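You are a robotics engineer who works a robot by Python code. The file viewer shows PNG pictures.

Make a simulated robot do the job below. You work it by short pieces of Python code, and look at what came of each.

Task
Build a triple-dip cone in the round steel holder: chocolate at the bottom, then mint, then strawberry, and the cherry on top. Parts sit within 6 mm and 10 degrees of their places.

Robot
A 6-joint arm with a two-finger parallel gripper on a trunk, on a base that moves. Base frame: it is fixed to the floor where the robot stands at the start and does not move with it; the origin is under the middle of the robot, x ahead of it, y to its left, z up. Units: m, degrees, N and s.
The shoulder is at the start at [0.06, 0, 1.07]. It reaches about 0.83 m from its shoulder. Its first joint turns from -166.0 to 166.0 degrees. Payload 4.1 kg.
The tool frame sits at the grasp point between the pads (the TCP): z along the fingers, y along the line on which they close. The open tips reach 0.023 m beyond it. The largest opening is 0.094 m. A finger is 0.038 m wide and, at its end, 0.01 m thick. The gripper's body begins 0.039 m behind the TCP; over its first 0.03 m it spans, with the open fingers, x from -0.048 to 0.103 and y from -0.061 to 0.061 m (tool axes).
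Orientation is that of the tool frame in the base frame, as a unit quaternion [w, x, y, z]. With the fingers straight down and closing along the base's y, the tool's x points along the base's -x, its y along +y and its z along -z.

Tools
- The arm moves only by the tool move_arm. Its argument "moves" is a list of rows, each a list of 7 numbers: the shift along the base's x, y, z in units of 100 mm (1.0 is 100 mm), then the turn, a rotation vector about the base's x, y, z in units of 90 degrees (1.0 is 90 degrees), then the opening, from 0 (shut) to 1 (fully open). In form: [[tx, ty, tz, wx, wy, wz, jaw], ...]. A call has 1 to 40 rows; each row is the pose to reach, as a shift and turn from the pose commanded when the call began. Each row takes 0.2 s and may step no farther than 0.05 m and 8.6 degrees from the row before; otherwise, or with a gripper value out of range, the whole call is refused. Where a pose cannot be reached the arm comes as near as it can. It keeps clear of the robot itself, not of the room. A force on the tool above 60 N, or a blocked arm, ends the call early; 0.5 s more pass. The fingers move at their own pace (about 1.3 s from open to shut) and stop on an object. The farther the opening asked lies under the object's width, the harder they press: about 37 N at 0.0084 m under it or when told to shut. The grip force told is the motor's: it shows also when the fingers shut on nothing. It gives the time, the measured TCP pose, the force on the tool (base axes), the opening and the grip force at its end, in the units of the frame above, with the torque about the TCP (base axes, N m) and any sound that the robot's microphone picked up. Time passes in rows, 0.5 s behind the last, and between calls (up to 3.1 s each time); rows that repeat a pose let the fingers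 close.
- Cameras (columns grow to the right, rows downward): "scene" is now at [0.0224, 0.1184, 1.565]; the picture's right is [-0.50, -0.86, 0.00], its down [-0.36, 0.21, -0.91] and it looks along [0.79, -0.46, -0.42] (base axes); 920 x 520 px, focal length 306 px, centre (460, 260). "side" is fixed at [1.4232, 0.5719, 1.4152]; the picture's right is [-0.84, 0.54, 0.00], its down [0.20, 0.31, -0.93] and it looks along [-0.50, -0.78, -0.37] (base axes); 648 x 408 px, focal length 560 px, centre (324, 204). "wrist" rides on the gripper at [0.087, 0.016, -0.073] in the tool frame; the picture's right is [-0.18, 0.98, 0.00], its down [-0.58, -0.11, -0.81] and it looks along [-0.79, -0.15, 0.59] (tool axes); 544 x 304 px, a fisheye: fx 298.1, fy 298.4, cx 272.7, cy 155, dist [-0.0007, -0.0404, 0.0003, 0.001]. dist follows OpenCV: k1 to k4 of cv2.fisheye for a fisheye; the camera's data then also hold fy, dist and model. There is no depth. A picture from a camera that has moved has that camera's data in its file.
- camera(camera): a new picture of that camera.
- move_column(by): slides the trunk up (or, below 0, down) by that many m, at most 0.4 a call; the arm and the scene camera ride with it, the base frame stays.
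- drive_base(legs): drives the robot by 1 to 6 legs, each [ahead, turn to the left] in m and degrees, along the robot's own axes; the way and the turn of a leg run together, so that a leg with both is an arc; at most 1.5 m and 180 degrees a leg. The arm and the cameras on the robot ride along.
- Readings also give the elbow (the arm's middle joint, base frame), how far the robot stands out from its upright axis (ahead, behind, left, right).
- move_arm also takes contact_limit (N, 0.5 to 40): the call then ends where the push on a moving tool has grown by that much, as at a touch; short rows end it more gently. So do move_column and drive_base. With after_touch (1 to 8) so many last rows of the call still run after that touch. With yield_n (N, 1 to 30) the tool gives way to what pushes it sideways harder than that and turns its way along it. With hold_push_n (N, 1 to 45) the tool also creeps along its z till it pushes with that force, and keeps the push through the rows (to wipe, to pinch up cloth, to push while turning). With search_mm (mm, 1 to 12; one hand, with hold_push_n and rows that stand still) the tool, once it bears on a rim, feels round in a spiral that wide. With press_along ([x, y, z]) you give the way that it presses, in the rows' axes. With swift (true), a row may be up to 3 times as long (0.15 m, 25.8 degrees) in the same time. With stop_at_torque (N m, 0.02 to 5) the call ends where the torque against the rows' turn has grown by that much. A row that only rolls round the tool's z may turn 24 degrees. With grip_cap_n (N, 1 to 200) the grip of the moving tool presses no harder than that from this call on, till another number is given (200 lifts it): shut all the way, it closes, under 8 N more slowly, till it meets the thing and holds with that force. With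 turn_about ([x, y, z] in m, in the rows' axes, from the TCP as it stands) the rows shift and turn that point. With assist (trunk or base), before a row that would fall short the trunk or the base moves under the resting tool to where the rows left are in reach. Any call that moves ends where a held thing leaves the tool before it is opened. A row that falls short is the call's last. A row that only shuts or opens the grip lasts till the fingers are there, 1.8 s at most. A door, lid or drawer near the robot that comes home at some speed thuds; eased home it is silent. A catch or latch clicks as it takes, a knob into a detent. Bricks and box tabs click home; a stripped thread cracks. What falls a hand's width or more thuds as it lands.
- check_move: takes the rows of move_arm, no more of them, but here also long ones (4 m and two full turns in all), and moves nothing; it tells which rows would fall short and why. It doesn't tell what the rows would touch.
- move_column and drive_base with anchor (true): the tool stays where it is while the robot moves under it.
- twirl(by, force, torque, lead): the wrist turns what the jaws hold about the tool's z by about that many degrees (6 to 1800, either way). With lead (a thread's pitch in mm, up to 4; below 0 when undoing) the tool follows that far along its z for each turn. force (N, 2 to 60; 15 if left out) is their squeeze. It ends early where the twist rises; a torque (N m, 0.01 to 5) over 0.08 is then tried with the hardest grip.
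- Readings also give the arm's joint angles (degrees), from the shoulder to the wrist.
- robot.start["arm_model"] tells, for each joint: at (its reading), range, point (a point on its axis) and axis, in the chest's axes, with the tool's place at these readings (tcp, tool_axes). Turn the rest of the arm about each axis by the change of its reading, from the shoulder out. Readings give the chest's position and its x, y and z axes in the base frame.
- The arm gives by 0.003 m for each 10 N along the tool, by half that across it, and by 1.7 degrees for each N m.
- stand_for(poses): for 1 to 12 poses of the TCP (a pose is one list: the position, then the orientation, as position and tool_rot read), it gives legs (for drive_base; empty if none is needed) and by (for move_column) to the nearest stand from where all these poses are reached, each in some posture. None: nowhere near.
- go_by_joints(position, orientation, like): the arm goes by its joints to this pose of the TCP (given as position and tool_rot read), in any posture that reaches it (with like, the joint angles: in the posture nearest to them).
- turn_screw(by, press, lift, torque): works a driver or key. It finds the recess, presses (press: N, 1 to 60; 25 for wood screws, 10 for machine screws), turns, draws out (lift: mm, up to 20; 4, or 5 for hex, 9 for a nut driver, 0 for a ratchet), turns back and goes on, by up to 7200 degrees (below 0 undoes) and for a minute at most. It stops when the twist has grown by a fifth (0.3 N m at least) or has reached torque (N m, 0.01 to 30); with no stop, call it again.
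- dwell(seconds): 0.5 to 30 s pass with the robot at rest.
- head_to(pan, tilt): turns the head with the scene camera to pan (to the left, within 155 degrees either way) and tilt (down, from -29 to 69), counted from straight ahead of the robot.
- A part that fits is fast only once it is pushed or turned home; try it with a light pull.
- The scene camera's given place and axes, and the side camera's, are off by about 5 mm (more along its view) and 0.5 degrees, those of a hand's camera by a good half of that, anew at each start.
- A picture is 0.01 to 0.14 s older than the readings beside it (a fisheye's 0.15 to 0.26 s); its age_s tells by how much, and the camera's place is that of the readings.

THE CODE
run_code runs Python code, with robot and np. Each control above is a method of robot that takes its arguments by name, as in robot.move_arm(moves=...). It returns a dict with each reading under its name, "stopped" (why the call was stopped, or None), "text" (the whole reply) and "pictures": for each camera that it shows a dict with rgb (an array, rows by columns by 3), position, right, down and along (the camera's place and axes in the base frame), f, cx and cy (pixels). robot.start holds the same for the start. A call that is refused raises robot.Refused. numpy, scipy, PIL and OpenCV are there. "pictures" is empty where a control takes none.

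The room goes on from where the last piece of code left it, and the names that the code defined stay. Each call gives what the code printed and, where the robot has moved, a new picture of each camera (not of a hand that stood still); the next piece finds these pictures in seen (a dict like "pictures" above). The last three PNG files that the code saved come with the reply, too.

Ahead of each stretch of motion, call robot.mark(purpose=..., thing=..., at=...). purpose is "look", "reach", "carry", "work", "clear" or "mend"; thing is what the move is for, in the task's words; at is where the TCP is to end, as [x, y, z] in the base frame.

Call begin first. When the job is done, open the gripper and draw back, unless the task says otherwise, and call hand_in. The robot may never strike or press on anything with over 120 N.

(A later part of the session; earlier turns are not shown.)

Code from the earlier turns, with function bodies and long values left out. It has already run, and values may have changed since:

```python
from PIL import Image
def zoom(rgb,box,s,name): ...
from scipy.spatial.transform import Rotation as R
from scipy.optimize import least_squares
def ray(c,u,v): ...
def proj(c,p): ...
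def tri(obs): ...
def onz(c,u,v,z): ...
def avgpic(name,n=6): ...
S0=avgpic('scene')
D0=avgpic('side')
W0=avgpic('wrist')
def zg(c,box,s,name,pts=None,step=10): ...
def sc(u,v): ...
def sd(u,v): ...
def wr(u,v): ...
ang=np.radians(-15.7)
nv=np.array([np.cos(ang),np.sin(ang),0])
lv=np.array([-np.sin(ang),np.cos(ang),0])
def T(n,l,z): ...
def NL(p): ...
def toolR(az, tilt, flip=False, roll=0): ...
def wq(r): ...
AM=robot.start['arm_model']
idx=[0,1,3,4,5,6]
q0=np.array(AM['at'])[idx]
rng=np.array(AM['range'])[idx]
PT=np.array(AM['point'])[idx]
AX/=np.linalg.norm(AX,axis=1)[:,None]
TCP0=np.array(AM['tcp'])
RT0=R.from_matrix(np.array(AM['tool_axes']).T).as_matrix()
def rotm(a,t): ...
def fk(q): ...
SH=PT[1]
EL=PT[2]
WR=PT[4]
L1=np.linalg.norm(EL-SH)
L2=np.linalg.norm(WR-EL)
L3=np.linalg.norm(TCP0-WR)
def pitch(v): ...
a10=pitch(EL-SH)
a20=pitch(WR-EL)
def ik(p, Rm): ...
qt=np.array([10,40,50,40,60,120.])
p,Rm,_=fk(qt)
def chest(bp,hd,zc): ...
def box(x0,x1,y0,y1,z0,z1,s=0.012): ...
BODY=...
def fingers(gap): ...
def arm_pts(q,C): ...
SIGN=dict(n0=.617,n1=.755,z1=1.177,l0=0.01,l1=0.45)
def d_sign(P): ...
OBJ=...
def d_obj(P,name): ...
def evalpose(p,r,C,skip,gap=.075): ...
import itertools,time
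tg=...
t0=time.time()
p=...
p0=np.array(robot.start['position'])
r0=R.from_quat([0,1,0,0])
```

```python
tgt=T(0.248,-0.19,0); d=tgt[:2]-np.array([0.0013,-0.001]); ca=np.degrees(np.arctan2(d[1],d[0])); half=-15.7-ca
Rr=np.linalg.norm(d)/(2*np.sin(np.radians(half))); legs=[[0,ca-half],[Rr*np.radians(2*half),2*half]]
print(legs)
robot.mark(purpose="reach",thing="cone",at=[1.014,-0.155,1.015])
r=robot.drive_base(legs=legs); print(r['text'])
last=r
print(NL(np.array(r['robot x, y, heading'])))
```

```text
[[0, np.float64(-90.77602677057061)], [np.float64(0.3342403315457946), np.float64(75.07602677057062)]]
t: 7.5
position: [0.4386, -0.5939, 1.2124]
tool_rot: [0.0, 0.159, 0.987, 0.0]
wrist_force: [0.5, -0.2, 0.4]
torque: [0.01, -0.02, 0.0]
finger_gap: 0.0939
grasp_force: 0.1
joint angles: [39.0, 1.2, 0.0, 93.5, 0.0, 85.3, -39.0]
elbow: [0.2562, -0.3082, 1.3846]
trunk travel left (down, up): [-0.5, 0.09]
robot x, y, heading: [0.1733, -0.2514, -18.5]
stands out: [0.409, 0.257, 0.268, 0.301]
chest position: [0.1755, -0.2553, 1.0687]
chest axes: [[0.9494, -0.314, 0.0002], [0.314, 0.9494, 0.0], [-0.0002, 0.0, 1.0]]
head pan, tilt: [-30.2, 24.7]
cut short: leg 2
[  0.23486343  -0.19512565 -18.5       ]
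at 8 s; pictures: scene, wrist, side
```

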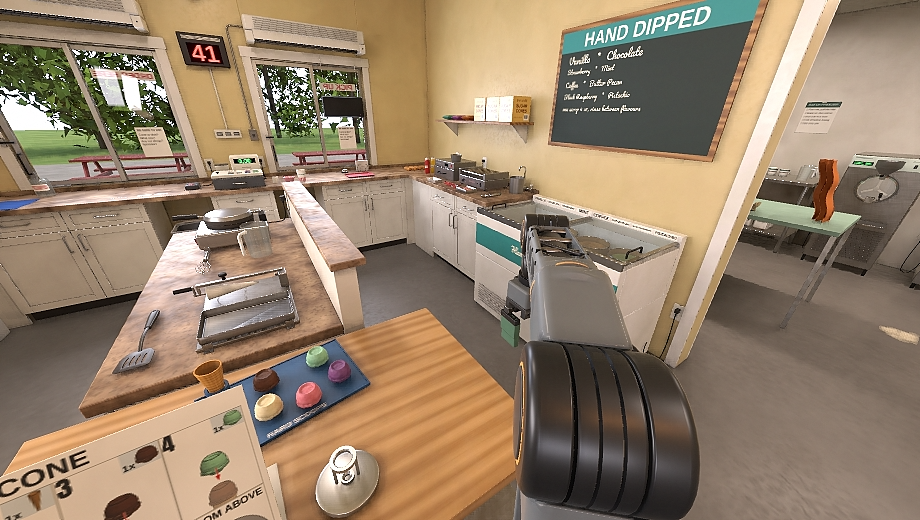

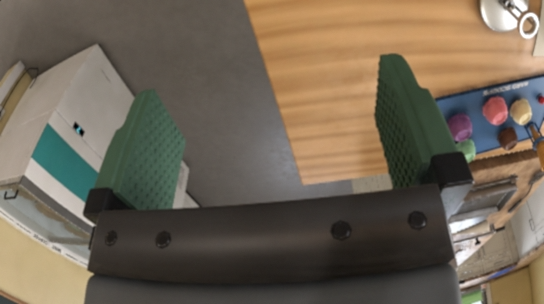

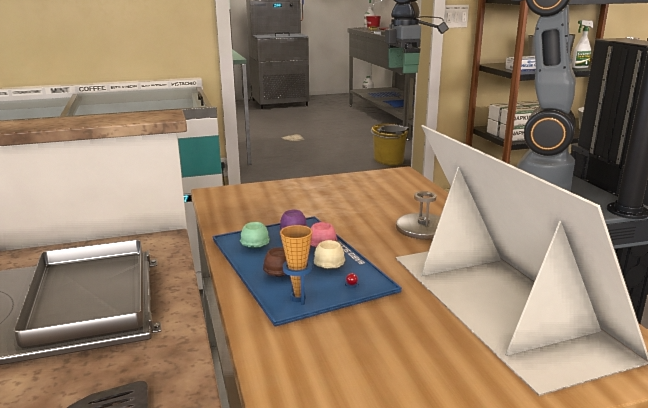

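```python
print({k:v for k,v in last.items() if k not in('pictures','text')})
S1=avgpic('scene');W1=avgpic('wrist');D1=avgpic('side')
for c in (S1,W1): print({a:b for a,b in c.items() if a!='rgb'})
zg(S1,(180,300,440,520),5,'a.png')
zg(W1,(420,0,544,180),6,'b.png')
zg(D1,(370,0,648,260),4,'c.png')
```

```text
{'stopped': None, 't': 7.5, 'position': [0.4386, -0.5939, 1.2124], 'tool_rot': [0.0, 0.159, 0.987, 0.0], 'wrist_force': [0.5, -0.2, 0.4], 'torque': [0.01, -0.02, 0.0], 'finger_gap': 0.0939, 'grasp_force': 0.1, 'joint angles': [39.0, 1.2, 0.0, 93.5, 0.0, 85.3, -39.0], 'elbow': [0.2562, -0.3082, 1.3846], 'trunk travel left (down, up)': [-0.5, 0.09], 'robot x, y, heading': [0.1733, -0.2514, -18.5], 'stands out': [0.409, 0.257, 0.268, 0.301], 'chest position': [0.1755, -0.2553, 1.0687], 'chest axes': [[0.9494, -0.314, 0.0002], [0.314, 0.9494, 0.0], [-0.0002, 0.0, 1.0]], 'head pan, tilt': [-30.2, 24.7], 'cut short': 'leg 2'}
{'position': array([ 0.2333, -0.1493,  1.565 ]), 'right': array([-7.492e-01, -6.623e-01, -1.000e-04]), 'down': array([-0.2766,  0.3131, -0.9086]), 'along': array([ 0.6018, -0.6807, -0.4178]), 'f': 306.2, 'cx': 460.0, 'cy': 260.0, 'age_s': 0.049}
{'position': array([ 0.3602, -0.5514,  1.2863]), 'right': array([0.4842, 0.8749, 0.0012]), 'down': array([ 0.5184, -0.288 ,  0.8052]), 'along': array([ 0.7048, -0.3892, -0.5931]), 'f': 298.1, 'cx': 272.7, 'cy': 155.0, 'fy': 298.4, 'dist': array([-0.0007, -0.0404,  0.0003,  0.001 ]), 'model': 'fisheye', 'age_s': 0.189}
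at 8 s; pictures: a.png, b.png, c.png
```

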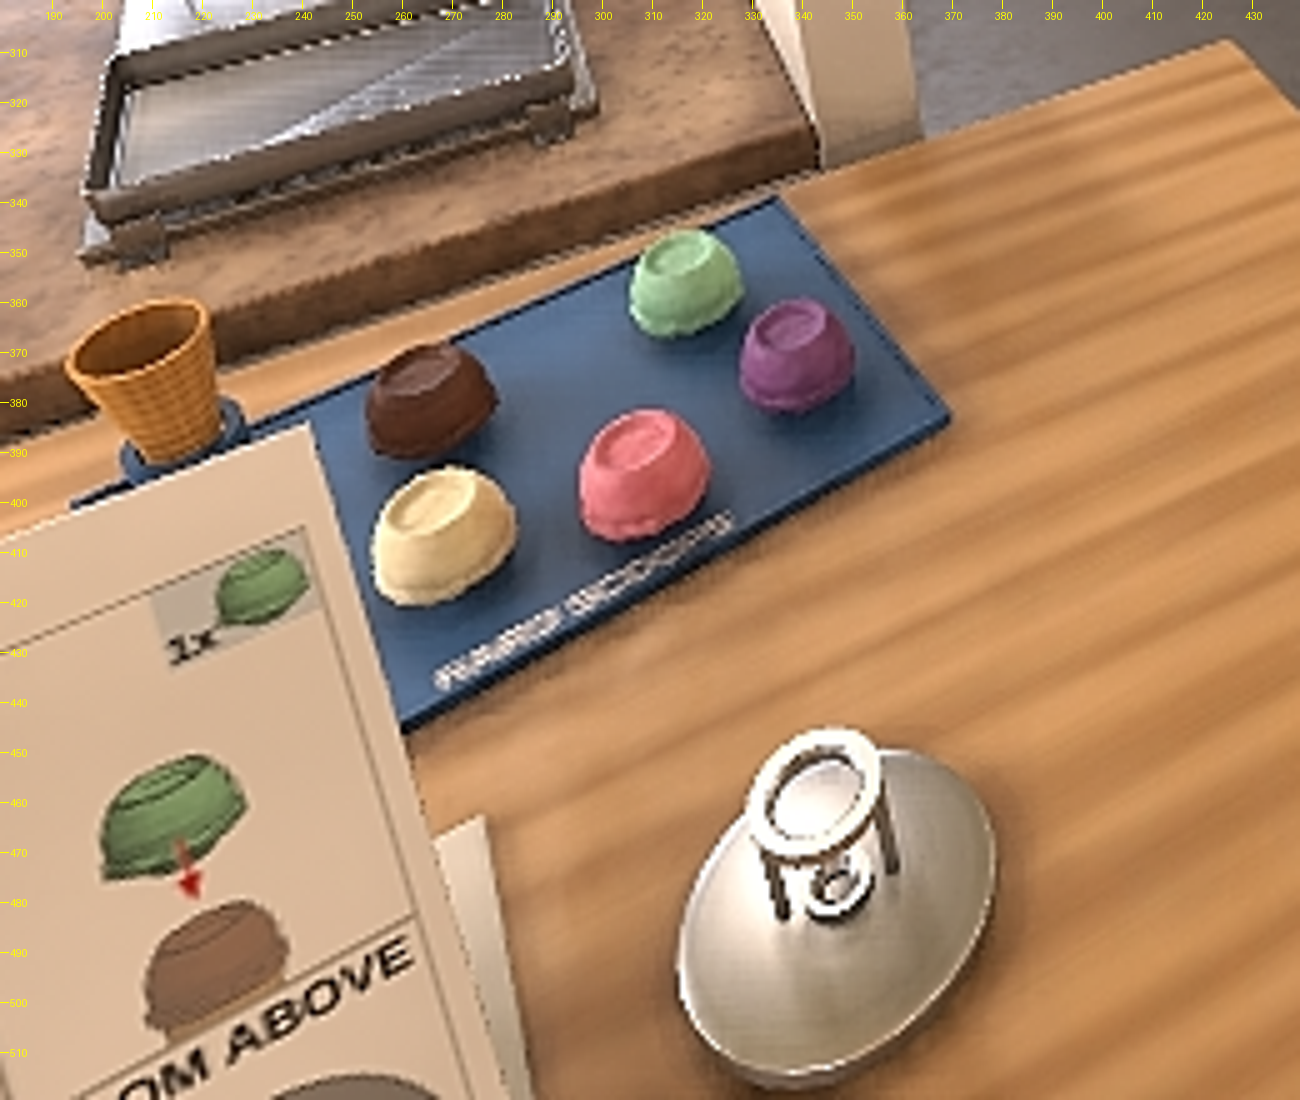

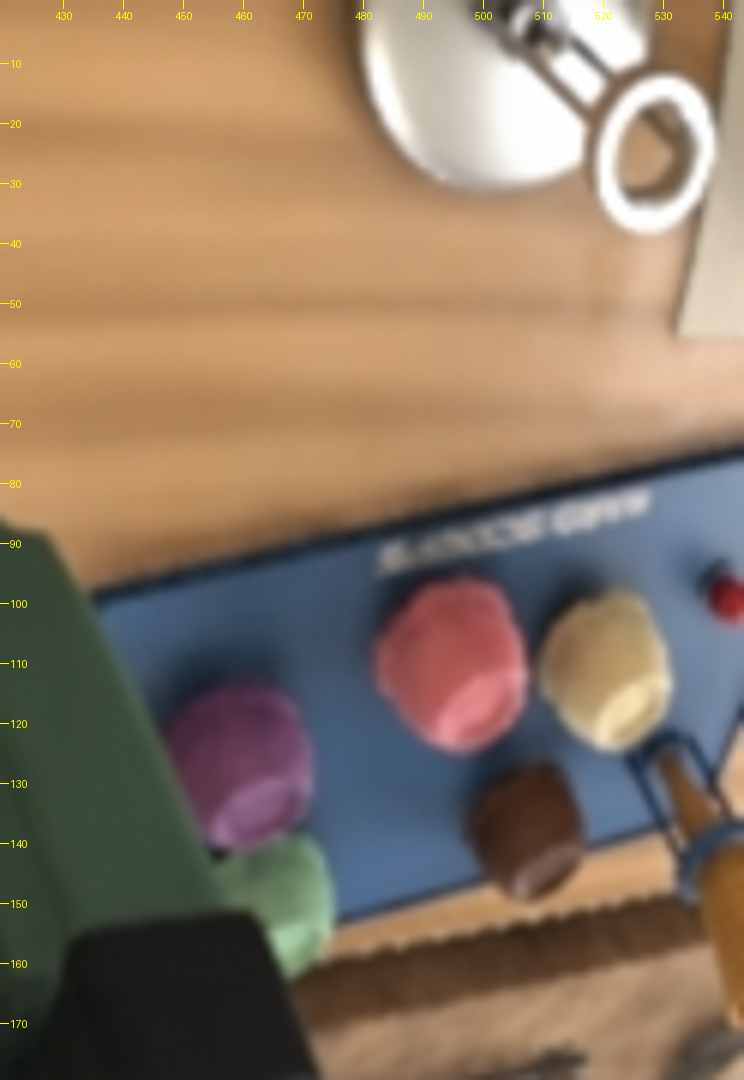

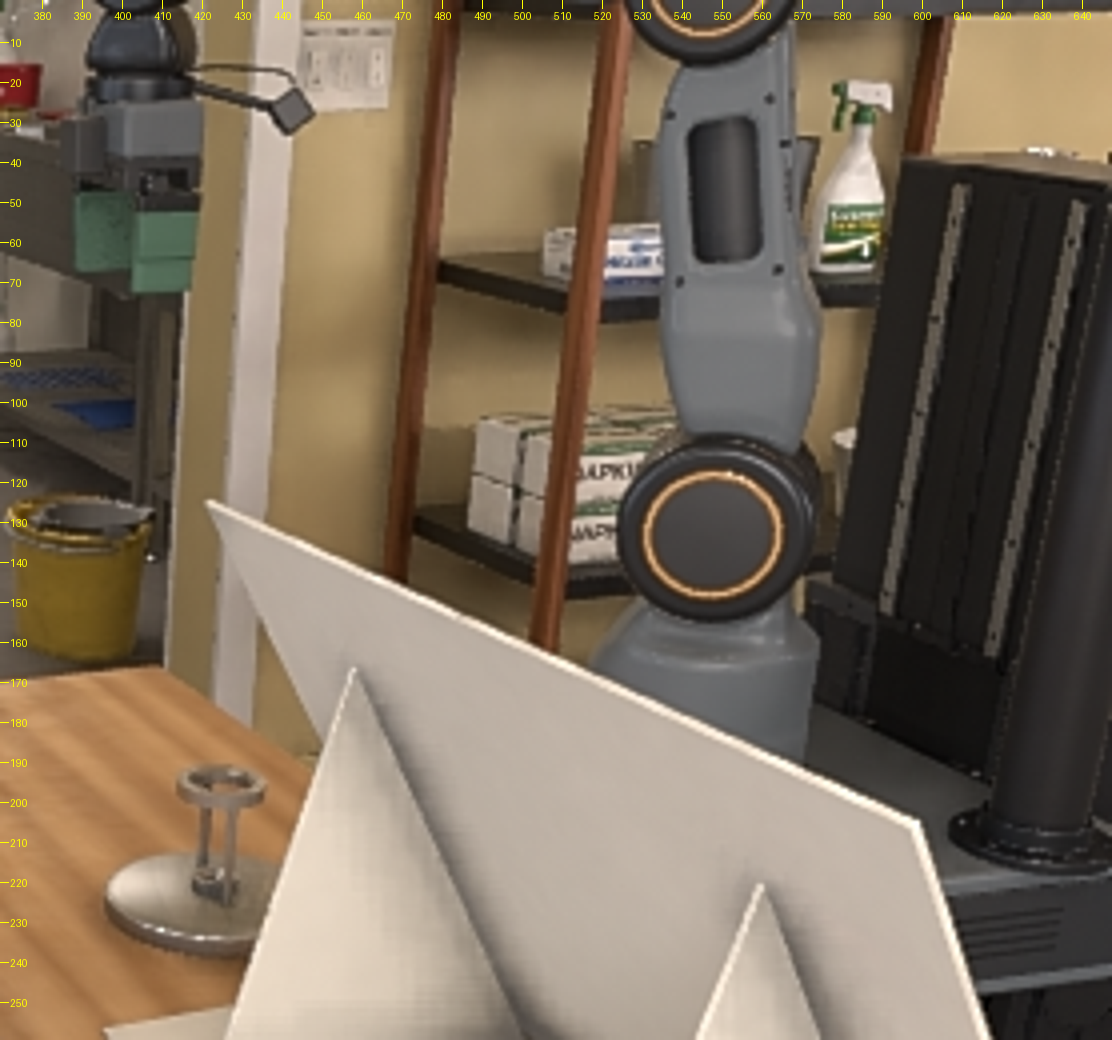

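```python
def s1(u,v): return (S1,180+u/5-.5,300+v/5-.5)
def w1(u,v): return (W1,420+u/6-.5,v/6-.5)
for c,k in ((S0,'scene'),(S1,'scene'),(D0,'side'),(D1,'side'),(W0,'wrist'),(W1,'wrist')): c['kind']=k
OBS={'ring':[sc(1095,374),sd(1127,127),wr(326,337),s1(816,793),w1(655,153)],
'socket':[sc(1094,447),sd(1119,246),wr(325,237),s1(838,886)],
'trNR':[sc(1160,243),sd(575,234),wr(88,470),s1(951,415)],
'trFR':[sc(1035,101),sd(65,333),s1(776,197)],
'trFL':[sd(375,765),s1(72,503)],
'mint':[sc(981,110),sd(272,280),s1(677,256)],
'straw':[sc(962,200),sd(616,281),wr(333,575),s1(634,440),w1(475,712)],
'purple':[sc(1060,162),sd(466,215),wr(188,598),s1(793,326),w1(249,811)],
'van':[sd(647,372),s1(433,499),w1(629,706)],
'choc':[sd(392,410),s1(420,371),w1(543,872)],
'cone':[sd(481,307),s1(137,339)],
'cherry':[sd(759,546),wr(598,529),w1(730,598)],
'signTR':[sc(873,57),(D0,421.5,125),s1(309,421)],
'signTL':[sc(34,162),(D0,598.5,204.5)],
'signBR':[sc(944,595),wr(603,107)],
'signfoot':[sd(980,437),wr(523,385),s1(485,816),w1(676,335)],
'tabFR':[(D0,191.5,187),s1(1229,39),(W1,303,184)],
'tabNR':[(D0,410,166.3),(W0,49,31)],
'tabNL':[(S0,232.5,450.5),(W0,541.5,82.5)],
}
def poseof(r):
    q=r['tool_rot']; return np.array(r['position']),R.from_quat([q[1],q[2],q[3],q[0]])
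pA,rA=poseof(robot.start);pB,rB=poseof(last)
KNOWN=[(pA+rA.apply([0,.052,.023]),D0,554.5,89.5),(pA+rA.apply([0,-.052,.023]),D0,515,82.5),(pB+rB.apply([0,.052,.023]),D0,409.5,72),(pB+rB.apply([0,-.052,.023]),D0,395,66.7)]
KINDS=['scene','side','wrist']
def adj(c,e,e2=None):
    M=np.stack([c['right'],c['down'],c['along']],1); M=R.from_matrix(M).as_matrix()
    if e2 is not None: e=e+e2
    o=dict(c); o['position']=c['position']+M@e[:3]; M2=M@R.from_rotvec(e[3:]).as_matrix()
    o['right'],o['down'],o['along']=M2.T; return o
def bundle(OBS,KNOWN,sig=0.6,verbose=True):
    names=list(OBS); pics=[]
    for n in names:
        for c,u,v in OBS[n]:
            if not any(c is x for x in pics): pics.append(c)
    for _,c,u,v in KNOWN:
        if not any(c is x for x in pics): pics.append(c)
    pid=lambda c:[i for i,x in enumerate(pics) if x is c][0]
    sg={'scene':np.r_[.004,.004,.007,np.radians([.5]*3)],'side':np.r_[.004,.004,.007,np.radians([.5]*3)],'wrist':np.r_[.002,.002,.004,np.radians([.3]*3)]}
    sp={'scene':np.r_[[.0015]*3,np.radians([.12]*3)],'side':np.r_[[1e-5]*3,[1e-5]*3],'wrist':np.r_[[.0007]*3,np.radians([.15]*3)]}
    X0=np.concatenate([np.zeros(18+6*len(pics))]+[tri(OBS[n])[0] for n in names]); o=18+6*len(pics)
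    def cams(x): return [adj(c,x[6*KINDS.index(c['kind']):][:6]*sg[c['kind']],x[18+6*i:24+6*i]*sp[c['kind']]) for i,c in enumerate(pics)]
    ob=[(pid(c),j,u,v) for j,n in enumerate(names) for c,u,v in OBS[n]]
    def res(x):
        cs=cams(x);P=x[o:].reshape(-1,3)
        r=[(proj(cs[i],P[j])-[u,v])/(sig*pics[i].get('w',1)) for i,j,u,v in ob]+[(proj(cs[pid(c)],p)-[u,v])/1.0 for p,c,u,v in KNOWN]
        return np.concatenate(r+[x[:o]])
    s=least_squares(res,X0,loss='soft_l1',f_scale=2.0,x_scale='jac');x=s.x;P=x[o:].reshape(-1,3);cs=cams(x)
    cov=np.linalg.inv(s.jac.T@s.jac);sd_=np.sqrt(np.diag(cov))[o:].reshape(-1,3)
    E={k:x[6*i:6*i+6]*sg[k] for i,k in enumerate(KINDS)}
    if verbose:
        for k in E: print(k,(E[k][:3]*1000).round(1),np.degrees(E[k][3:]).round(2))
        for j,n in enumerate(names): print(n,P[j].round(4),'NL',NL(P[j]).round(3),(sd_[j]*1000).round(1),[np.round(proj(cs[pid(c)],P[j])-[u,v],1).tolist() for c,u,v in OBS[n]])
        print([np.round(proj(cs[pid(c)],p)-[u,v],1).tolist() for p,c,u,v in KNOWN])
    return dict(zip(names,P)),E,(lambda c:cs[pid(c)])
PP,EE,CC=bundle(OBS,KNOWN)
```

```text
scene [ 0.7  1.  -6.3] [-0.69  0.24 -0.75]
side [-2.1 -0.1  5.7] [-0.28 -0.13  0.13]
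wrist [ 1.5 -2.1 -1. ] [-0.28  0.08 -0.03]
ring [ 0.6292 -0.2742  0.9767] NL [ 0.68  -0.094  0.977] [2.5 2.1 1.8] [[0.2, -0.0], [0.1, -0.1], [0.3, 0.0], [-0.0, -0.1], [-0.3, -0.0]]
socket [ 0.6288 -0.274   0.9201] NL [ 0.68  -0.094  0.92 ] [2.6 2.3 2. ] [[-0.1, 0.3], [0.3, 0.0], [0.0, -0.2], [-0.1, -0.5]]
trNR [ 0.8075 -0.4429  0.9061] NL [ 0.897 -0.208  0.906] [2.9 2.7 2.5] [[-0.0, 0.3], [0.1, 0.2], [-0.2, 1.0], [0.2, 0.4]]
trFR [ 1.0451 -0.4689  0.9069] NL [ 1.133 -0.169  0.907] [3.4 3.4 3.2] [[-0.0, 0.0], [0.0, 0.0], [0.0, -0.1]]
trFL [ 1.0848 -0.1135  0.9069] NL [1.075 0.184 0.907] [3.5 3.4 3. ] [[-0.2, -0.2], [-0.0, 0.4]]
mint [ 0.9868 -0.3846  0.9491] NL [ 1.054 -0.103  0.949] [3.2 3.1 2.8] [[-0.0, 0.1], [0.0, 0.0], [0.0, -0.1]]
straw [ 0.8718 -0.3091  0.9503] NL [ 0.923 -0.062  0.95 ] [3.  2.6 2.4] [[0.1, 0.2], [-0.8, -0.5], [0.2, -0.2], [0.1, 0.2], [0.4, -0.3]]
purple [ 0.8876 -0.402   0.9487] NL [ 0.963 -0.147  0.949] [3.  2.7 2.5] [[0.1, -0.2], [-0.3, 0.1], [-0.3, -0.2], [0.2, -0.2], [0.8, -0.2]]
van [ 0.9061 -0.2296  0.95  ] NL [0.934 0.024 0.95 ] [3.1 2.8 2.4] [[0.1, 0.0], [0.1, 0.6], [-0.2, 0.8]]
choc [ 1.001  -0.2552  0.9491] NL [1.033 0.025 0.949] [3.2 3.  2.7] [[0.0, 0.1], [0.1, -0.3], [0.1, -0.1]]
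cone [ 1.0156 -0.1603  1.0308] NL [1.021 0.121 1.031] [3.2 3.  2.5] [[0.1, 0.1], [0.0, -0.2]]
cherry [ 0.911  -0.1483  0.9159] NL [0.917 0.104 0.916] [3.2 3.  2.5] [[0.2, -0.0], [0.3, 0.1], [-0.7, 0.2]]
signTR [ 0.7345 -0.1845  1.164 ] NL [0.757 0.021 1.164] [2.6 2.2 1.8] [[0.1, -0.2], [-0.1, -0.0], [-0.0, 0.1]]
signTL [0.8241 0.2246 1.1661] NL [0.733 0.439 1.166] [4.5 3.1 2.2] [[-0.0, 0.0], [-0.0, -0.0]]
signBR [ 0.5876 -0.1505  0.9035] NL [0.606 0.014 0.903] [4.3 2.4 4.4] [[-0.3, -0.8], [-0.1, -0.5]]
signfoot [ 0.7739 -0.1922  0.9023] NL [0.797 0.024 0.902] [2.9 2.5 2.2] [[-0.0, -0.2], [-0.4, 0.1], [-0.6, 0.1], [-0.3, -0.2]]
tabFR [ 0.9714 -0.797   0.9004] NL [ 1.151 -0.504  0.9  ] [3.5 3.7 3.5] [[0.2, 0.4], [0.2, -0.3], [0.1, 0.3]]
tabNR [ 0.363  -0.6295  0.8979] NL [ 0.52  -0.508  0.898] [3.  3.9 2.8] [[-0.3, -0.4], [0.2, -0.2]]
tabNL [0.6279 0.3282 0.8984] NL [0.516 0.486 0.898] [4.5 4.  4.6] [[0.1, 0.2], [-0.0, 0.2]]
[[-0.3, 0.5], [0.3, 0.5], [0.6, 0.1], [0.5, -0.3]]
at 8 s; pictures: none, as the robot has not moved
```

```python
from PIL import ImageDraw
def overlay(c,box,s,name,lines,cam=None):
    cam=cam or c
    im=Image.fromarray(c['rgb']).crop(box); im=im.resize((int(im.width*s),int(im.height*s)),Image.BICUBIC); d=ImageDraw.Draw(im)
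    for L in lines:
        uv=np.atleast_2d(proj(cam,np.array(L))); xy=[((u-box[0]+.5)*s,(v-box[1]+.5)*s) for u,v in uv]
        if len(xy)==1: d.ellipse([xy[0][0]-2,xy[0][1]-2,xy[0][0]+2,xy[0][1]+2],fill=(0,255,255))
        else: d.line(xy,fill=(0,255,255),width=1)
    if name: im.save(name)
    return im
def circ(c,r,n=48):
    t=np.linspace(0,2*np.pi,n); return np.array(c)+r*np.stack([np.cos(t),np.sin(t),0*t],1)
def wire(b,p,r):
    x0,x1,y0,y1,z0,z1=b;L=[]
    for z in (z0,z1): L.append([[x0,y0,z],[x1,y0,z],[x1,y1,z],[x0,y1,z],[x0,y0,z]])
    for x in (x0,x1):
        for y in (y0,y1): L.append([[x,y,z0],[x,y,z1]])
    return [p+r.apply(l) for l in L]
GB=[(-.028,.028,-.061,.061,-.098,-.039),(-.048,-.028,-.018,.018,-.085,-.042),(-.019,.019,.047,.059,-.03,.023),(-.019,.019,-.059,-.047,-.03,.023)]
def hcat(ims,name):
    W=sum(i.width for i in ims);H=max(i.height for i in ims);o=Image.new('RGB',(W,H));x=0
    for i in ims:o.paste(i,(x,0));x+=i.width
    o.save(name)
cD=CC(D0)
hcat([overlay(D0,(500,0,595,100),8,None,sum([wire(b,pA,rA) for b in GB],[]),cD),overlay(D1,(375,0,455,100),8,None,sum([wire(b,pB,rB) for b in GB],[]),cD)],'a.png')
def at(p,z): return np.array([p[0],p[1],z])
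L=[]
for k in ('van','mint'):
    L+=[circ(at(PP[k],.9495),.0165),circ(at(PP[k],.916),.030)]
L+=[circ(PP['cone'],.026),circ(at(PP['cone'],.97),.0225),circ(at(PP['cone'],.905),.004)]
overlay(D0,(230,205,370,315),10,'b.png',L,cD)
zg(D0,(230,205,370,315),10,'c.png')
```

```text
at 8 s; pictures: a.png, b.png, c.png
```

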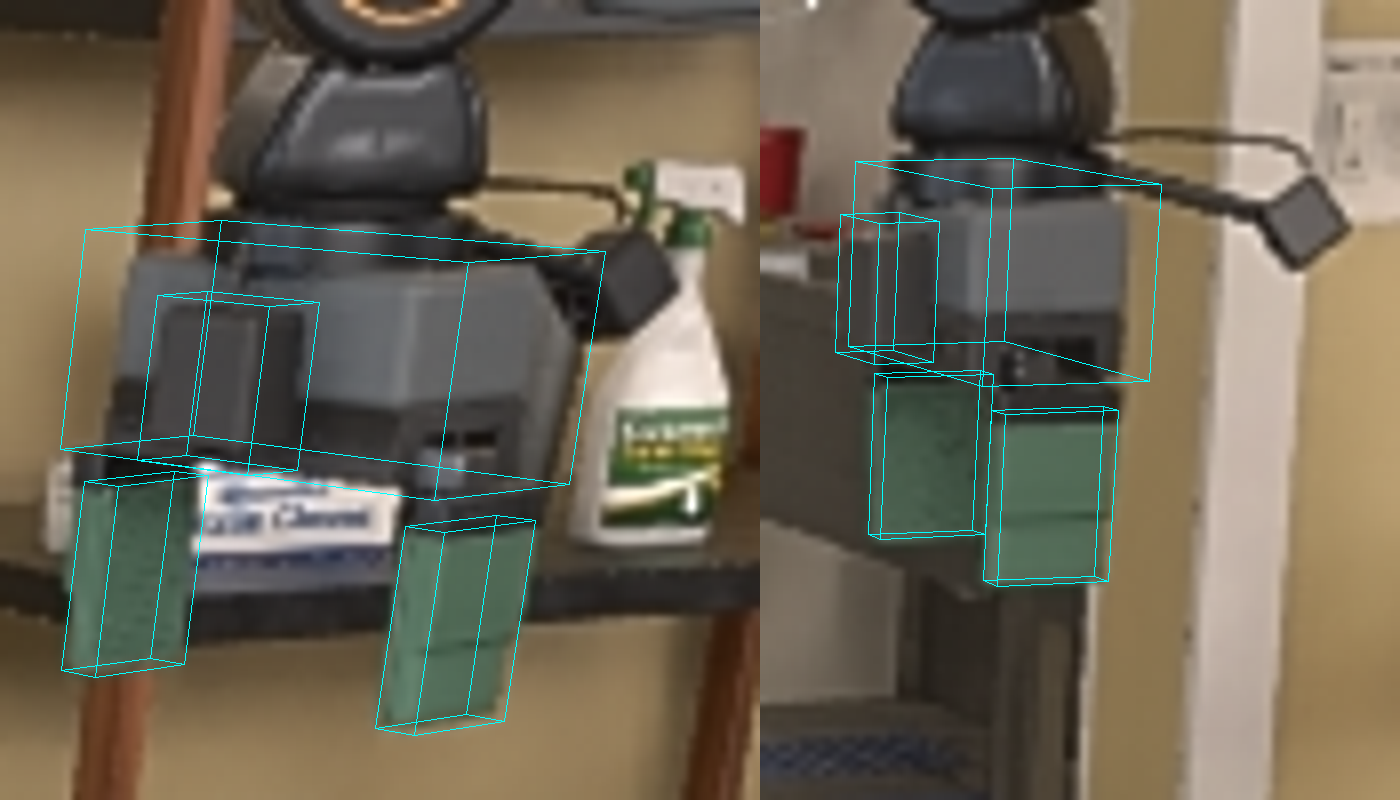

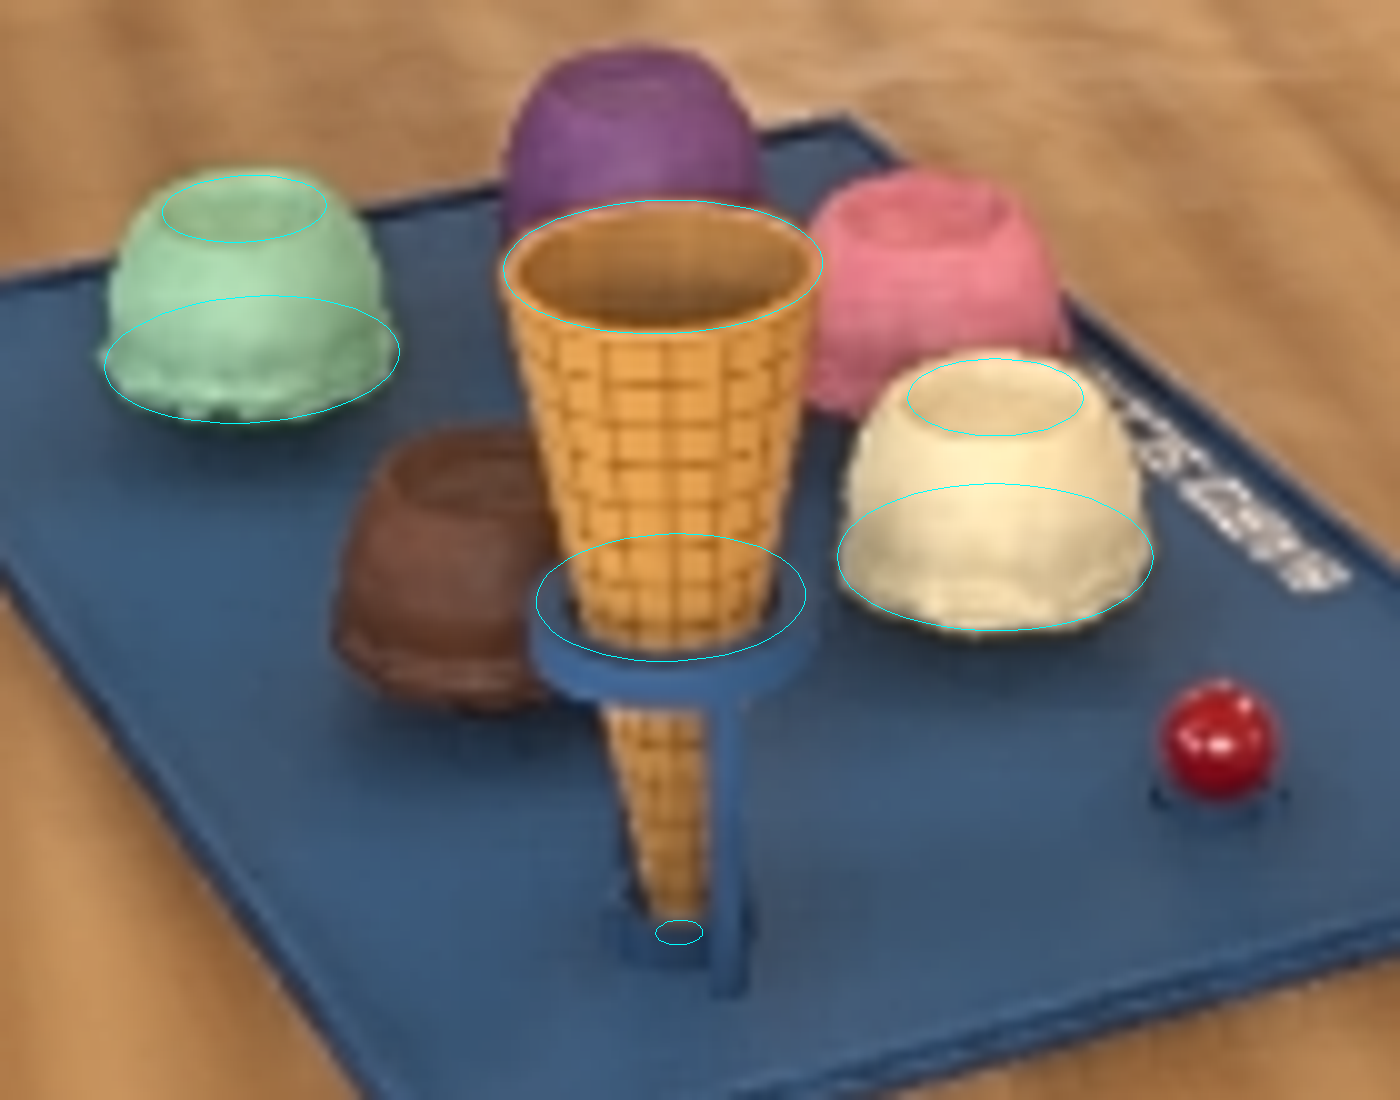

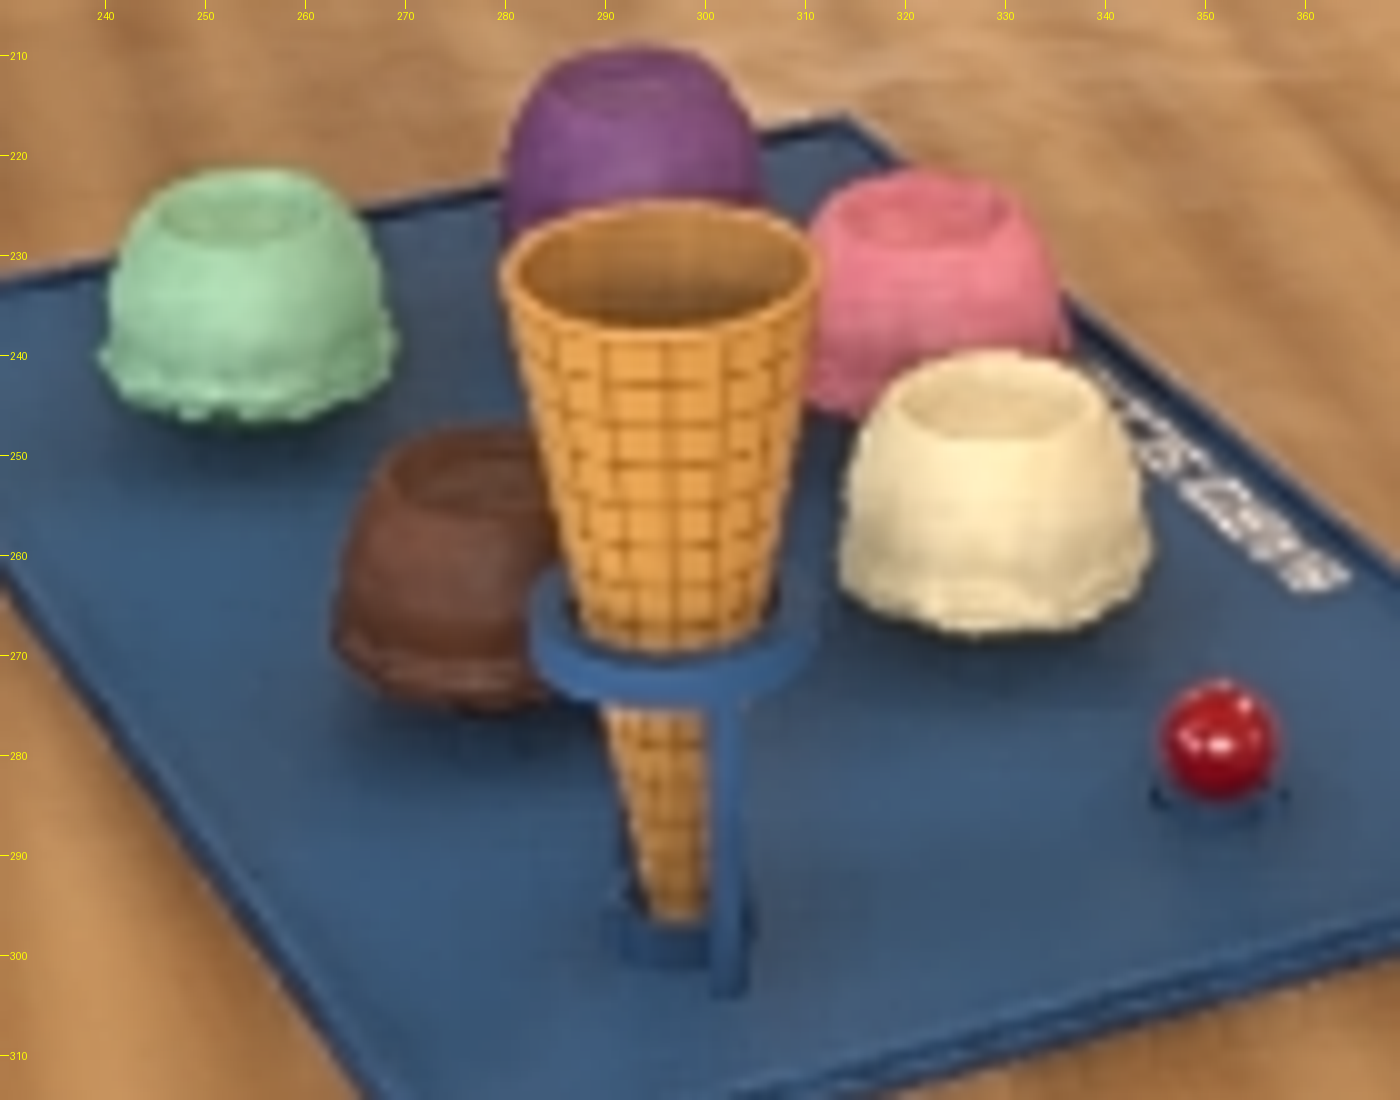

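```python
BODY=np.vstack([box(-.028,.028,-.053,.053,-.098,-.039,.008),box(-.048,-.028,-.018,.018,-.085,-.041,.006),box(.075,.115,-.005,.037,-.10,-.062),box(.03,.09,.0,.03,-.105,-.08),box(-.036,.036,-.036,.036,-.15,-.1)])
def fingers(gap): return np.vstack([box(-.019,.019,gap/2,gap/2+.014,-.045,.002,.006),box(-.019,.019,-gap/2-.014,-gap/2,-.045,.002,.006),box(-.019,.019,gap/2,gap/2+.01,0,.023,.006),box(-.019,.019,-gap/2-.01,-gap/2,0,.023,.006)])
SIGN=dict(n0=.61,n1=.757,z1=1.166,l0=0.017,l1=0.45)
for k in OBJ: OBJ[k]=PP[k].copy()
def d_obj(P,name):
    o=OBJ[name]
    if name=='cherry': return np.linalg.norm(P-o,axis=1)-.011
    r=np.hypot(*(P-o)[:,:2].T);dz=P[:,2]-o[2]
    if name=='cone': return np.where(dz>0,np.hypot(np.maximum(r-.026,0),dz),r-.026)
    return np.maximum(np.hypot(r,np.maximum(dz+.022,0))-.029,dz)
CH=chest([0.1748,-0.254],-18.4,1.07)
tg={'cone':at(PP['cone'],1.018),'choc':at(PP['choc'],.94),'mint':at(PP['mint'],.94),'straw':at(PP['straw'],.94),'cherry':at(PP['cherry'],.936)}
for k,p in tg.items():
    best=[]
    for az in range(-10,121,5):
        for tilt in range(0,96,5):
            e=evalpose(p,toolR(az-15.7,tilt,True),CH,[k],gap={'cherry':.04,'cone':.08}.get(k,.085))
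            if e and e[1]<.650: best.append((round(min(e[2]-.015,e[3]),3),az,tilt,round(e[1],3),round(e[2],3),round(e[3],3),e[0].round().tolist()))
    best.sort(key=lambda x:-x[0]); print(k)
    for b in best[:12]: print('   ',[float(x) for x in b[:6]],b[6])
```

```text
cone
    [0.036, 55.0, 80.0, 0.649, 0.051, 0.039] [-19.0, 79.0, 25.0, 91.0, 38.0, 80.0]
    [0.035, 55.0, 85.0, 0.648, 0.053, 0.035] [-18.0, 80.0, 26.0, 101.0, 40.0, 71.0]
    [0.032, 55.0, 90.0, 0.649, 0.055, 0.032] [-18.0, 81.0, 26.0, 110.0, 42.0, 64.0]
    [0.03, 50.0, 90.0, 0.64, 0.045, 0.032] [-20.0, 76.0, 36.0, 120.0, 39.0, 54.0]
    [0.027, 50.0, 85.0, 0.639, 0.042, 0.035] [-20.0, 74.0, 36.0, 111.0, 36.0, 61.0]
    [0.025, 50.0, 80.0, 0.64, 0.04, 0.04] [-20.0, 74.0, 35.0, 101.0, 33.0, 71.0]
    [0.023, 50.0, 75.0, 0.643, 0.038, 0.045] [-20.0, 73.0, 33.0, 88.0, 32.0, 83.0]
    [0.02, 50.0, 70.0, 0.647, 0.035, 0.051] [-20.0, 74.0, 29.0, 73.0, 32.0, 98.0]
    [0.019, 45.0, 95.0, 0.634, 0.036, 0.019] [-21.0, 75.0, 40.0, 136.0, 40.0, 39.0]
    [0.019, 50.0, 95.0, 0.642, 0.046, 0.019] [-20.0, 78.0, 34.0, 126.0, 42.0, 49.0]
    [0.018, 45.0, 90.0, 0.632, 0.033, 0.032] [-21.0, 73.0, 42.0, 130.0, 36.0, 44.0]
    [0.017, 45.0, 85.0, 0.632, 0.032, 0.035] [-21.0, 71.0, 42.0, 121.0, 32.0, 52.0]
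choc
    [0.008, 30.0, 45.0, 0.648, 0.06, 0.008] [-17.0, 77.0, 27.0, 20.0, 34.0, 153.0]
    [0.005, 30.0, 50.0, 0.638, 0.062, 0.005] [-17.0, 72.0, 37.0, 30.0, 25.0, 142.0]
    [0.004, 25.0, 45.0, 0.646, 0.052, 0.004] [-18.0, 75.0, 30.0, 13.0, 31.0, 162.0]
    [0.004, 35.0, 50.0, 0.642, 0.07, 0.004] [-16.0, 74.0, 34.0, 36.0, 29.0, 134.0]
    [0.003, 40.0, 50.0, 0.647, 0.079, 0.003] [-15.0, 77.0, 28.0, 39.0, 35.0, 128.0]
    [0.002, 30.0, 55.0, 0.63, 0.064, 0.002] [-17.0, 70.0, 44.0, 47.0, 18.0, 125.0]
    [0.001, 5.0, 45.0, 0.648, 0.021, 0.001] [-22.0, 76.0, 28.0, -18.0, 34.0, -154.0]
    [0.0, 10.0, 45.0, 0.645, 0.028, 0.0] [-21.0, 75.0, 30.0, -12.0, 31.0, -164.0]
    [0.0, 25.0, 50.0, 0.636, 0.053, 0.0] [-18.0, 71.0, 39.0, 21.0, 21.0, 154.0]
    [0.0, 35.0, 55.0, 0.634, 0.073, 0.0] [-16.0, 71.0, 41.0, 51.0, 23.0, 118.0]
    [-0.002, 40.0, 55.0, 0.639, 0.082, -0.002] [-15.0, 74.0, 36.0, 53.0, 29.0, 114.0]
    [-0.002, 45.0, 55.0, 0.646, 0.09, -0.002] [-14.0, 77.0, 30.0, 53.0, 35.0, 112.0]
mint
    [0.011, -10.0, 45.0, 0.645, 0.092, 0.011] [-13.0, 74.0, 31.0, -26.0, 34.0, -143.0]
    [0.011, -5.0, 45.0, 0.642, 0.099, 0.011] [-12.0, 73.0, 34.0, -21.0, 31.0, -152.0]
    [0.009, -5.0, 50.0, 0.632, 0.097, 0.009] [-13.0, 70.0, 42.0, -31.0, 22.0, -141.0]
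    [0.007, 0.0, 45.0, 0.639, 0.106, 0.007] [-11.0, 72.0, 36.0, -13.0, 28.0, -162.0]
    [0.006, -10.0, 50.0, 0.635, 0.089, 0.006] [-14.0, 71.0, 40.0, -38.0, 26.0, -131.0]
    [0.004, -5.0, 55.0, 0.623, 0.095, 0.004] [-13.0, 68.0, 48.0, -50.0, 16.0, -122.0]
    [0.004, 0.0, 50.0, 0.629, 0.105, 0.004] [-12.0, 69.0, 44.0, -21.0, 19.0, -154.0]
    [0.004, 25.0, 45.0, 0.645, 0.145, 0.004] [-7.0, 75.0, 31.0, 27.0, 35.0, 142.0]
    [0.003, 20.0, 45.0, 0.642, 0.137, 0.003] [-8.0, 73.0, 34.0, 21.0, 31.0, 151.0]
    [0.003, 30.0, 45.0, 0.65, 0.152, 0.003] [-6.0, 78.0, 24.0, 30.0, 40.0, 136.0]
    [0.002, -10.0, 55.0, 0.627, 0.086, 0.002] [-14.0, 69.0, 45.0, -55.0, 21.0, -114.0]
    [0.002, 15.0, 45.0, 0.639, 0.13, 0.002] [-8.0, 72.0, 36.0, 14.0, 28.0, 161.0]
straw
    [0.04, 95.0, 0.0, 0.643, 0.072, 0.04] [-15.0, 69.0, 33.0, 0.0, 78.0, 97.0]
    [0.037, 90.0, 0.0, 0.643, 0.072, 0.037] [-15.0, 69.0, 33.0, 0.0, 78.0, 102.0]
    [0.037, 100.0, 0.0, 0.643, 0.072, 0.037] [-15.0, 69.0, 33.0, 0.0, 78.0, 92.0]
    [0.035, 90.0, 5.0, 0.64, 0.083, 0.035] [-14.0, 67.0, 36.0, 5.0, 76.0, 100.0]
    [0.035, 95.0, 5.0, 0.641, 0.084, 0.035] [-14.0, 68.0, 35.0, 5.0, 77.0, 95.0]
    [0.035, 100.0, 5.0, 0.642, 0.084, 0.035] [-14.0, 68.0, 34.0, 5.0, 78.0, 90.0]
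    [0.034, 85.0, 5.0, 0.638, 0.083, 0.034] [-14.0, 67.0, 37.0, 5.0, 75.0, 105.0]
    [0.033, 85.0, 0.0, 0.643, 0.072, 0.033] [-15.0, 69.0, 33.0, 0.0, 78.0, 107.0]
    [0.033, 105.0, 0.0, 0.643, 0.072, 0.033] [-15.0, 69.0, 33.0, 0.0, 78.0, 87.0]
    [0.032, 85.0, 10.0, 0.634, 0.094, 0.032] [-13.0, 65.0, 40.0, 10.0, 72.0, 102.0]
    [0.031, 105.0, 5.0, 0.644, 0.084, 0.031] [-14.0, 69.0, 32.0, 5.0, 79.0, 85.0]
    [0.03, 80.0, 5.0, 0.637, 0.083, 0.03] [-14.0, 66.0, 38.0, 5.0, 74.0, 110.0]
cherry
    [-0.001, 70.0, 35.0, 0.622, 0.014, 0.001] [-22.0, 64.0, 48.0, 36.0, 50.0, 110.0]
    [-0.002, 65.0, 40.0, 0.606, 0.016, -0.002] [-22.0, 61.0, 56.0, 44.0, 42.0, 106.0]
    [-0.002, 70.0, 40.0, 0.614, 0.022, -0.002] [-21.0, 62.0, 53.0, 44.0, 46.0, 103.0]
    [-0.002, 80.0, 30.0, 0.643, 0.014, -0.002] [-22.0, 71.0, 33.0, 29.0, 63.0, 109.0]
    [-0.002, 85.0, 30.0, 0.65, 0.018, -0.002] [-22.0, 76.0, 24.0, 29.0, 69.0, 106.0]
    [-0.003, 70.0, 45.0, 0.607, 0.03, -0.003] [-21.0, 62.0, 56.0, 53.0, 44.0, 94.0]
    [-0.003, 75.0, 35.0, 0.629, 0.018, -0.003] [-22.0, 66.0, 44.0, 36.0, 54.0, 107.0]
    [-0.004, 60.0, 40.0, 0.6, 0.011, -0.002] [-23.0, 59.0, 59.0, 43.0, 37.0, 110.0]
    [-0.005, 65.0, 45.0, 0.598, 0.024, -0.005] [-21.0, 60.0, 60.0, 54.0, 39.0, 97.0]
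    [-0.005, 75.0, 30.0, 0.636, 0.01, 0.0] [-23.0, 68.0, 39.0, 29.0, 58.0, 113.0]
    [-0.006, 55.0, 45.0, 0.584, 0.011, -0.006] [-23.0, 57.0, 66.0, 55.0, 30.0, 103.0]
    [-0.006, 60.0, 45.0, 0.591, 0.018, -0.006] [-22.0, 58.0, 63.0, 55.0, 34.0, 99.0]
at 8 s; pictures: none, as the robot has not moved
```

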